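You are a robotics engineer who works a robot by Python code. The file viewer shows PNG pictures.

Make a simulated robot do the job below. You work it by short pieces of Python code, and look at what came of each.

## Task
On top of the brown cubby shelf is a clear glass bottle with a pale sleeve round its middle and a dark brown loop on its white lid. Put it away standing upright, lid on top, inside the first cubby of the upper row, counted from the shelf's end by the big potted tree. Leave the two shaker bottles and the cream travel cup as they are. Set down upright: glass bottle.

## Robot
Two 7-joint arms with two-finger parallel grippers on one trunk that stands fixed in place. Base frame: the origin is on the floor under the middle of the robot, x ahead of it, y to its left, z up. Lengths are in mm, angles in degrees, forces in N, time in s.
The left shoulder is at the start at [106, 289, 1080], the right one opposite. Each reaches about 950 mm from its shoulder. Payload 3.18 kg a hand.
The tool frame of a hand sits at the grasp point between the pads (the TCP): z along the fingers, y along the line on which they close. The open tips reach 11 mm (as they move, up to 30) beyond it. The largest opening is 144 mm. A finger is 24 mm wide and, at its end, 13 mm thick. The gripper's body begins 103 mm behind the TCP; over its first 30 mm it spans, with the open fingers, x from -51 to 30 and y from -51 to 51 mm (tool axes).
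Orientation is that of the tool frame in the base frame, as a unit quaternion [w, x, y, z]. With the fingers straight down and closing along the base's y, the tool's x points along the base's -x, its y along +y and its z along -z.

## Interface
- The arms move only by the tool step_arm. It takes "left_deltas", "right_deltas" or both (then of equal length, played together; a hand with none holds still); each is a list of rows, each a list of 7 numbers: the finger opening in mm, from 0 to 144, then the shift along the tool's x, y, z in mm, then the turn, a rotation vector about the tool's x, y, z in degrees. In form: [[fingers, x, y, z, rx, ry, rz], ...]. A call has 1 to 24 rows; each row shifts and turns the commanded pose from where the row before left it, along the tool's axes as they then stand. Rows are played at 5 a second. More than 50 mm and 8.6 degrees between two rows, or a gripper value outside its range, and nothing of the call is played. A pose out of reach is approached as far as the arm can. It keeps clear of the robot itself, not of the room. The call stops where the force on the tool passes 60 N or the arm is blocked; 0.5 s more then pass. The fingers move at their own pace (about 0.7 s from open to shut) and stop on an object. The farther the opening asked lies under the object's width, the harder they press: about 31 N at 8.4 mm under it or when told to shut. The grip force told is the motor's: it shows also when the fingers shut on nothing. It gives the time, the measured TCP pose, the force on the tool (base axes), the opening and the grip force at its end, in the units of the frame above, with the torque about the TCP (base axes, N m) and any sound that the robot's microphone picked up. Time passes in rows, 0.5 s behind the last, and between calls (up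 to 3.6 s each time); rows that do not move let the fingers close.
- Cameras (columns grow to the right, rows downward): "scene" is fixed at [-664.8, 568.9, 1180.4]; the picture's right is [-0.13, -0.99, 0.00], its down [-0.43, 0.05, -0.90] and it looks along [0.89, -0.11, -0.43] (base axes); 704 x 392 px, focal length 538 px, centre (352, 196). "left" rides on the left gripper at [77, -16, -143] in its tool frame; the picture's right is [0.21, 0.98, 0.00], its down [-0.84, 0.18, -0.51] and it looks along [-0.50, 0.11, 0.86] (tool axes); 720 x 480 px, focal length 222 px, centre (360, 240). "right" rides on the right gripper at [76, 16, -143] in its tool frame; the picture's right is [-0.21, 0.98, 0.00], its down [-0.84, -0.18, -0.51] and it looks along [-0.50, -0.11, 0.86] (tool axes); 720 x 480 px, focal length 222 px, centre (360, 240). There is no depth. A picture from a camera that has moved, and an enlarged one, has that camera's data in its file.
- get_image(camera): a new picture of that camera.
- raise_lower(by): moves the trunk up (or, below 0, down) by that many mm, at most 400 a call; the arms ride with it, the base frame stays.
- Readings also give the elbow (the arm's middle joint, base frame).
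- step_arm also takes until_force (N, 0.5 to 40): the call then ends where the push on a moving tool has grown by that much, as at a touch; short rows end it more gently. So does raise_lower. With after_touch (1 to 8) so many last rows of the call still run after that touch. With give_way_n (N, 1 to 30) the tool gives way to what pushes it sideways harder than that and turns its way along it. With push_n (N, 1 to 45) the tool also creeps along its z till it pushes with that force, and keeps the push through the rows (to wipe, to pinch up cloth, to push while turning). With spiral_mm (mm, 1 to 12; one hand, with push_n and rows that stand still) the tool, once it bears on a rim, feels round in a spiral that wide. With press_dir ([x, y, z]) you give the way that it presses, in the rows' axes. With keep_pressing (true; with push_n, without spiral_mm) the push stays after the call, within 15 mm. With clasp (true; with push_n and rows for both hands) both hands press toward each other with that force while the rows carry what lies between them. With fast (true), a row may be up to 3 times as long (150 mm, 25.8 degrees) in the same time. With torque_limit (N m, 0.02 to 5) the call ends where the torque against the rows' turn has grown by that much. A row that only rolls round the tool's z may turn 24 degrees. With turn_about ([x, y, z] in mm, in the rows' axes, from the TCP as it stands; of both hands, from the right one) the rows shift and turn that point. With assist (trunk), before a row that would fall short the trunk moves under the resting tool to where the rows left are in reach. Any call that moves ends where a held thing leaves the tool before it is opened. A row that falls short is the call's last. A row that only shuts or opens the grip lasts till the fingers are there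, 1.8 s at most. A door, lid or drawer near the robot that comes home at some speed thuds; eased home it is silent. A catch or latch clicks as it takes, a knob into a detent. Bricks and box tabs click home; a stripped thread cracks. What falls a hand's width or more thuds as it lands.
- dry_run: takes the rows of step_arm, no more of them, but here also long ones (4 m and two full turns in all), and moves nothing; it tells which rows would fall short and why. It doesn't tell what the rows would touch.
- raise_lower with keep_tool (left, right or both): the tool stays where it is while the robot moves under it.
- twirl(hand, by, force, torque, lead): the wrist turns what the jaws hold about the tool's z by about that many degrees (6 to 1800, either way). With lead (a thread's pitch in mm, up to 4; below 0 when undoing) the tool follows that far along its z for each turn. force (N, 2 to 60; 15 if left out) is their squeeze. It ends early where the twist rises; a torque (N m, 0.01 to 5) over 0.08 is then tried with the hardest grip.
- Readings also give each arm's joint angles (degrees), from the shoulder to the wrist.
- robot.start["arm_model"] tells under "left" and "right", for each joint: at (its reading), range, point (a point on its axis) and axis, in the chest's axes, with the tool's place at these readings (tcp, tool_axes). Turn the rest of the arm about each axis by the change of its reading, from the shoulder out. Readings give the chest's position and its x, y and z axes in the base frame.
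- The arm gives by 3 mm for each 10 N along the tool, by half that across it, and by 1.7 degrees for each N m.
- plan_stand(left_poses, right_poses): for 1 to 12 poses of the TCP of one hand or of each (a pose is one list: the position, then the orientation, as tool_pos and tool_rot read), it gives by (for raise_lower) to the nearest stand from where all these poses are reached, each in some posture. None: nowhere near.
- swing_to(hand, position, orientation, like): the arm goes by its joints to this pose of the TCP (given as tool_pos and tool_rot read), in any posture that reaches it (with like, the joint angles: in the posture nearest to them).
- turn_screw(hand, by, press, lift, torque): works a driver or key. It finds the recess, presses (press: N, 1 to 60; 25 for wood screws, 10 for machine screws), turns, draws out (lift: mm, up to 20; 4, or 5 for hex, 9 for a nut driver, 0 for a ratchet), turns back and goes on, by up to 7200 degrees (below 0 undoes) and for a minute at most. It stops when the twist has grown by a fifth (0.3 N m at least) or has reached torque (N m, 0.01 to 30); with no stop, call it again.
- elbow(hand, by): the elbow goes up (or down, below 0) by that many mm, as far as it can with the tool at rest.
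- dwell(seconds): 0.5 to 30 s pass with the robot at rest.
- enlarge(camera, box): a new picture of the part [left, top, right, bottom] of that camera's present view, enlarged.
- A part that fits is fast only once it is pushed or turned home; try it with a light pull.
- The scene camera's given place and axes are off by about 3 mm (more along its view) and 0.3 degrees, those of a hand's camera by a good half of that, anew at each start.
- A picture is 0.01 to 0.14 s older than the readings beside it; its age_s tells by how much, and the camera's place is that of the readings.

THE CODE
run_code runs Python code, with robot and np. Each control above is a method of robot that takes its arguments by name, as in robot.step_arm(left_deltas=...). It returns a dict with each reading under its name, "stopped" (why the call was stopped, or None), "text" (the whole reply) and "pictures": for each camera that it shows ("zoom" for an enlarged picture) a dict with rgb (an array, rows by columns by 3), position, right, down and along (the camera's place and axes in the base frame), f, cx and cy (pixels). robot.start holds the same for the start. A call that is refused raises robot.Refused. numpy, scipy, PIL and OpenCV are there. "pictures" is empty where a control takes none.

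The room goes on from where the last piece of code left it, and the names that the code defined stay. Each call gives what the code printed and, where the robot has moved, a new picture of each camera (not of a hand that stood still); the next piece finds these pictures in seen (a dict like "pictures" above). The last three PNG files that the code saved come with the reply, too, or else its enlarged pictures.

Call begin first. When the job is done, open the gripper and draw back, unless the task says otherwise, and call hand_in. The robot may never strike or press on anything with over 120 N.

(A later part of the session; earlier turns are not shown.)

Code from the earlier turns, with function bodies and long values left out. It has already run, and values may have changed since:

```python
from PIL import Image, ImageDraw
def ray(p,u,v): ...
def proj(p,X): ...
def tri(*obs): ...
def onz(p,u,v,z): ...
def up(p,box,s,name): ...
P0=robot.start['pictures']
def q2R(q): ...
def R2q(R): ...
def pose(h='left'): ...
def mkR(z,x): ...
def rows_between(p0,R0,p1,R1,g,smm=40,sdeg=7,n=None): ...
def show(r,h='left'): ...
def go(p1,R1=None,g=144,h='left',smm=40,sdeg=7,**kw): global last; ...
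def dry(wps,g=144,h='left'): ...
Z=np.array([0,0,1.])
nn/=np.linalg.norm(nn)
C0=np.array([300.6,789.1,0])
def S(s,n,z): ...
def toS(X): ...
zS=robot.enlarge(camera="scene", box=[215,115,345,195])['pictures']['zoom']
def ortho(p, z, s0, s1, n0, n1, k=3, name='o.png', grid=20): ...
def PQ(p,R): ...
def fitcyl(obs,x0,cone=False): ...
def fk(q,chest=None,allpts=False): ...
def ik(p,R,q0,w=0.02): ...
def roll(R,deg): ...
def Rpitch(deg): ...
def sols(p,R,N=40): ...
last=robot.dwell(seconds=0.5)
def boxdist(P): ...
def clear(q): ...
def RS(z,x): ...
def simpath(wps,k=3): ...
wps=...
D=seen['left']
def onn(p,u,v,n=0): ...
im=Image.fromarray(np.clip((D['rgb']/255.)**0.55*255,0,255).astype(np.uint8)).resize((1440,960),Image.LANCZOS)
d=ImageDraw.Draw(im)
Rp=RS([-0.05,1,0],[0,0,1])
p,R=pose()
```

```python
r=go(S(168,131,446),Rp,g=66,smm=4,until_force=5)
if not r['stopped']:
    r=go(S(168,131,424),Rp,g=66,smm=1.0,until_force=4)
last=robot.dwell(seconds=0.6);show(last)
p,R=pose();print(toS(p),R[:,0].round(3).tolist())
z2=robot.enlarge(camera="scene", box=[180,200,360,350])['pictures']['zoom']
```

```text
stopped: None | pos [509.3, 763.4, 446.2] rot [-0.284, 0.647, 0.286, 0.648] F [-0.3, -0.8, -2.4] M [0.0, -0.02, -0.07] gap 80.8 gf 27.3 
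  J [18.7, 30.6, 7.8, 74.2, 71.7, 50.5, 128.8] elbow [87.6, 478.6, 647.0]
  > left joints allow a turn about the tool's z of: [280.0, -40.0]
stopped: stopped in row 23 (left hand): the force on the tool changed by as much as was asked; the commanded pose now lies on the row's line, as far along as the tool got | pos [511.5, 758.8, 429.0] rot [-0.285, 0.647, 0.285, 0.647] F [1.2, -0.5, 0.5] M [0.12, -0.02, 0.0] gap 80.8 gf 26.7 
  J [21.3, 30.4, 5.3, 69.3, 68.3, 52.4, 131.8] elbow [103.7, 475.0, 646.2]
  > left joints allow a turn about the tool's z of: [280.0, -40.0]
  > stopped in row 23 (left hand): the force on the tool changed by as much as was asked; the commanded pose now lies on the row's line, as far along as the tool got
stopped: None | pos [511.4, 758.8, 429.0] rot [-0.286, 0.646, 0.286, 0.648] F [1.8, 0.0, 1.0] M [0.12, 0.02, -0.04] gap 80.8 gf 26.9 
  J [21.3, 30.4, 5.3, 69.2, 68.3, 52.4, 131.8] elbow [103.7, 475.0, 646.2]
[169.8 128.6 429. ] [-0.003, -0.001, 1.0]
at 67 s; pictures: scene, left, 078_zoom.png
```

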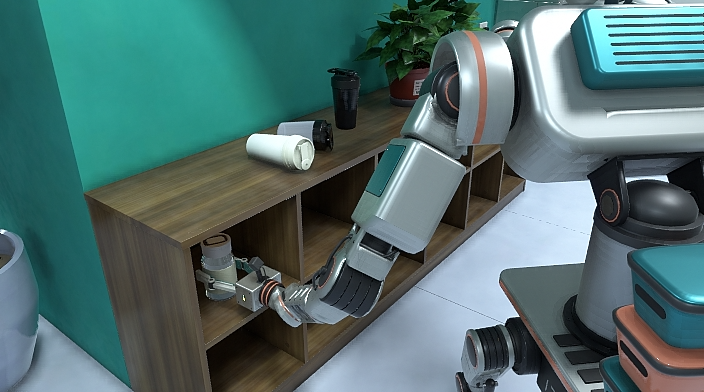

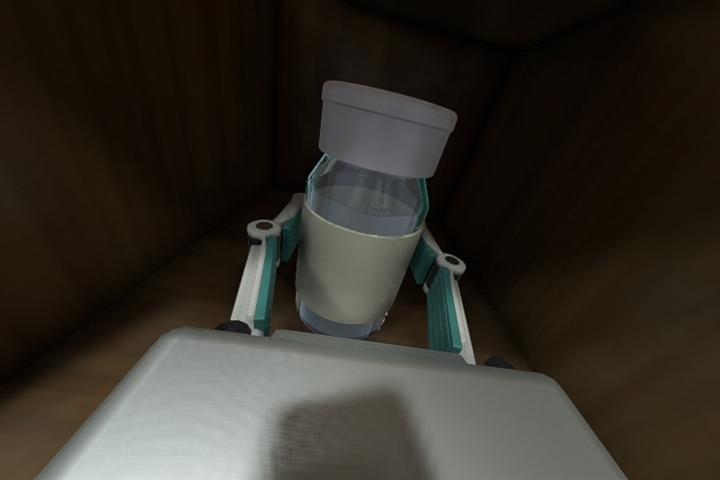

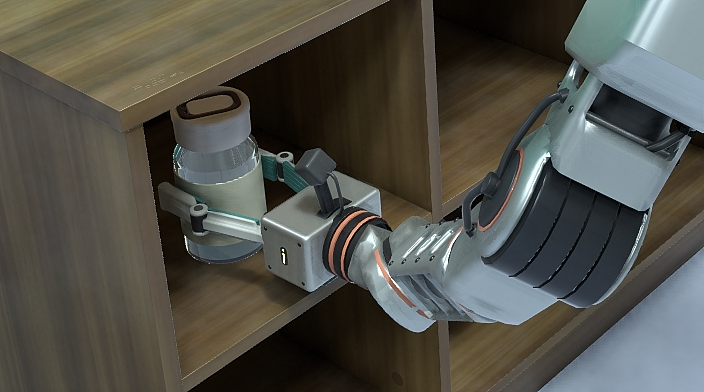

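```python
last=robot.step_arm(left_deltas=[[g,0,0,0,0,0,0] for g in (74,78,82,86,92,100,110,120,130,130)]);show(last)
z2=robot.enlarge(camera="scene", box=[180,200,360,350])['pictures']['zoom']
```

```text
stopped: None | pos [511.3, 758.9, 428.7] rot [-0.285, 0.647, 0.285, 0.647] F [-0.7, -0.5, 0.1] M [0.0, 0.02, 0.02] gap 130.0 gf 0.1 
  J [21.3, 30.4, 5.3, 69.2, 68.3, 52.5, 131.8] elbow [103.1, 478.3, 640.1]
  > left joints allow a turn about the tool's z of: [280.0, -40.0]
at 70 s; pictures: scene, left, 081_zoom.png
```

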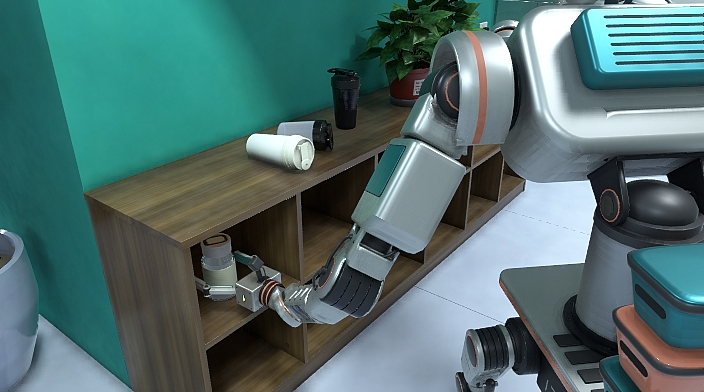

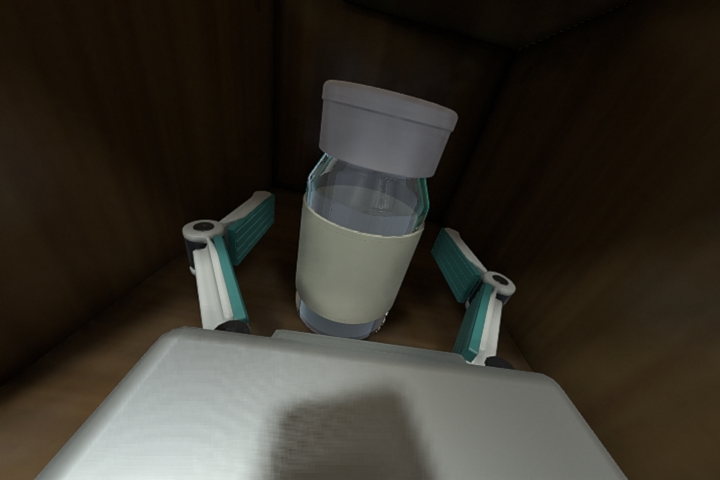

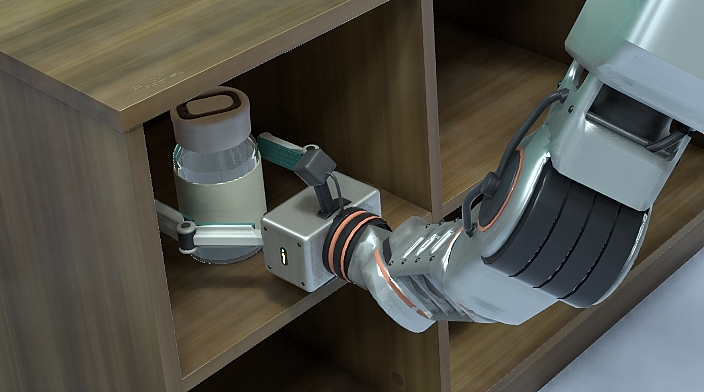

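```python
p,R=pose()
w=[(p-R[:,2]*100+Z*20,Rp),(S(170,-100,465),RS([-0.12,1,0],[0,0,1]))]
d_=dry(w,g=130)
r=go(*w[0],g=130,smm=8,until_force=6)
if not r['stopped'] and 'every row' in d_['text']:
    r=go(*w[1],g=130,smm=14)
last=robot.dwell(seconds=2);show(last);print(toS(pose()[0]))
z2=robot.enlarge(camera="scene", box=[180,200,360,350])['pictures']['zoom']
z3=robot.enlarge(camera="scene", box=[215,115,345,195])['pictures']['zoom']
now=robot.get_image(camera='scene')['pictures']['scene']
Image.fromarray(z2['rgb']).save('f1.png')
Image.fromarray(np.vstack([zS['rgb'],z3['rgb']])).save('f2.png')
a=P0['scene']['rgb'][50:200,220:420];b=now['rgb'][50:200,220:420]
Image.fromarray(np.hstack([a,b])).resize((1200,450),Image.LANCZOS).save('f3.png')
```

```text
every row is in reach
stopped: None | pos [446.0, 685.2, 447.4] rot [-0.285, 0.646, 0.285, 0.648] F [-0.6, 0.7, -0.4] M [0.02, 0.0, 0.02] gap 130.0 gf 0.1 
  J [7.2, 23.2, 8.6, 87.5, 67.4, 56.5, 123.1] elbow [21.7, 435.2, 656.4]
  > left joints allow a turn about the tool's z of: [130.0, -50.0]
stopped: None | pos [346.1, 598.3, 465.7] rot [-0.307, 0.639, 0.305, 0.636] F [-0.2, 0.3, 0.2] M [0.0, 0.05, 0.0] gap 130.0 gf 0.0 
  J [-6.5, 12.0, 7.2, 101.2, 58.9, 65.2, 117.8] elbow [-61.3, 368.1, 687.6]
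  > left joints allow a turn about the tool's z of: [90.0, -60.0]
stopped: None | pos [346.1, 598.3, 465.6] rot [-0.307, 0.639, 0.305, 0.636] F [-0.5, 0.6, -0.1] M [-0.01, -0.01, 0.0] gap 130.0 gf 0.0 
  J [-6.4, 12.0, 7.2, 101.1, 58.8, 65.3, 117.9] elbow [-61.3, 368.1, 687.6]
[ 167.7 -101.8  465.6]
at 79 s; pictures: scene, left, f1.png, f2.png, f3.png
```

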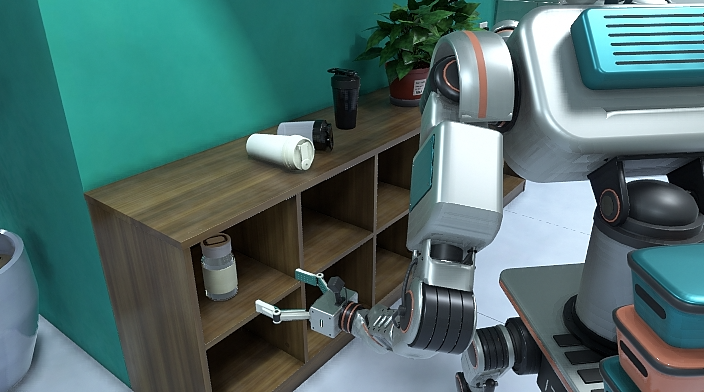

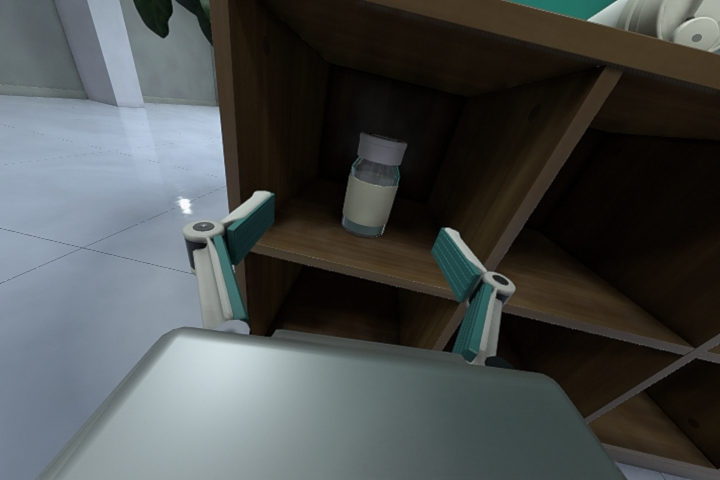

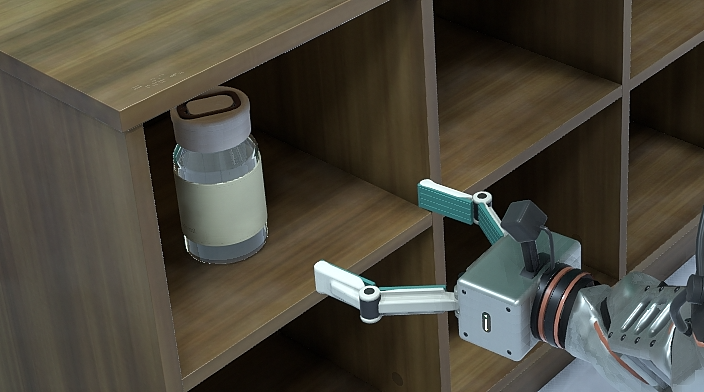

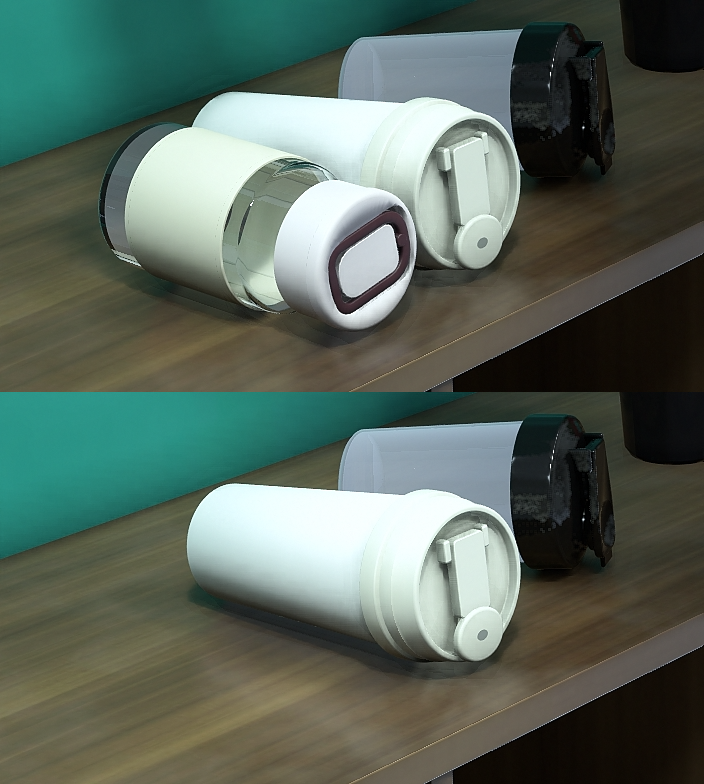

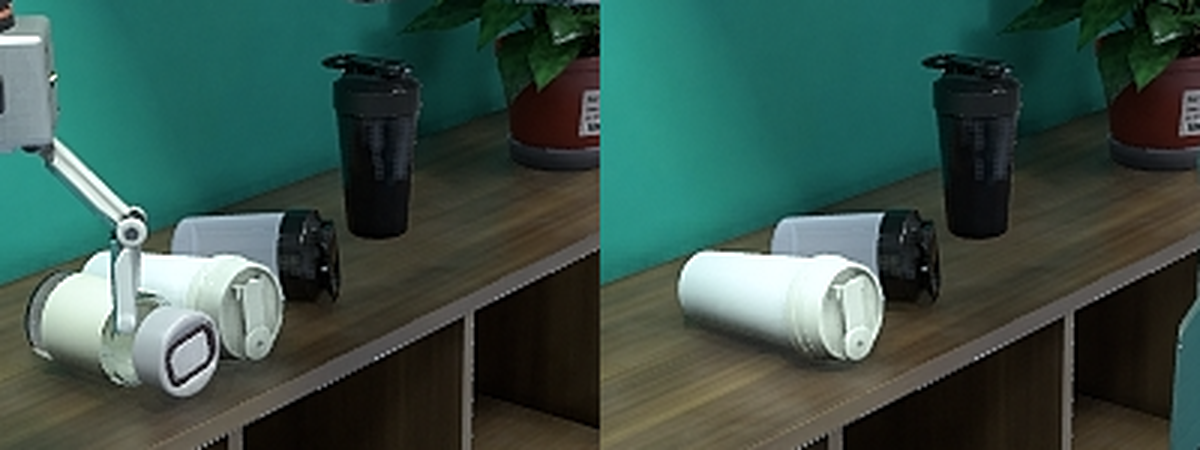

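Request:
hand_in()

```text
Handed in.
```

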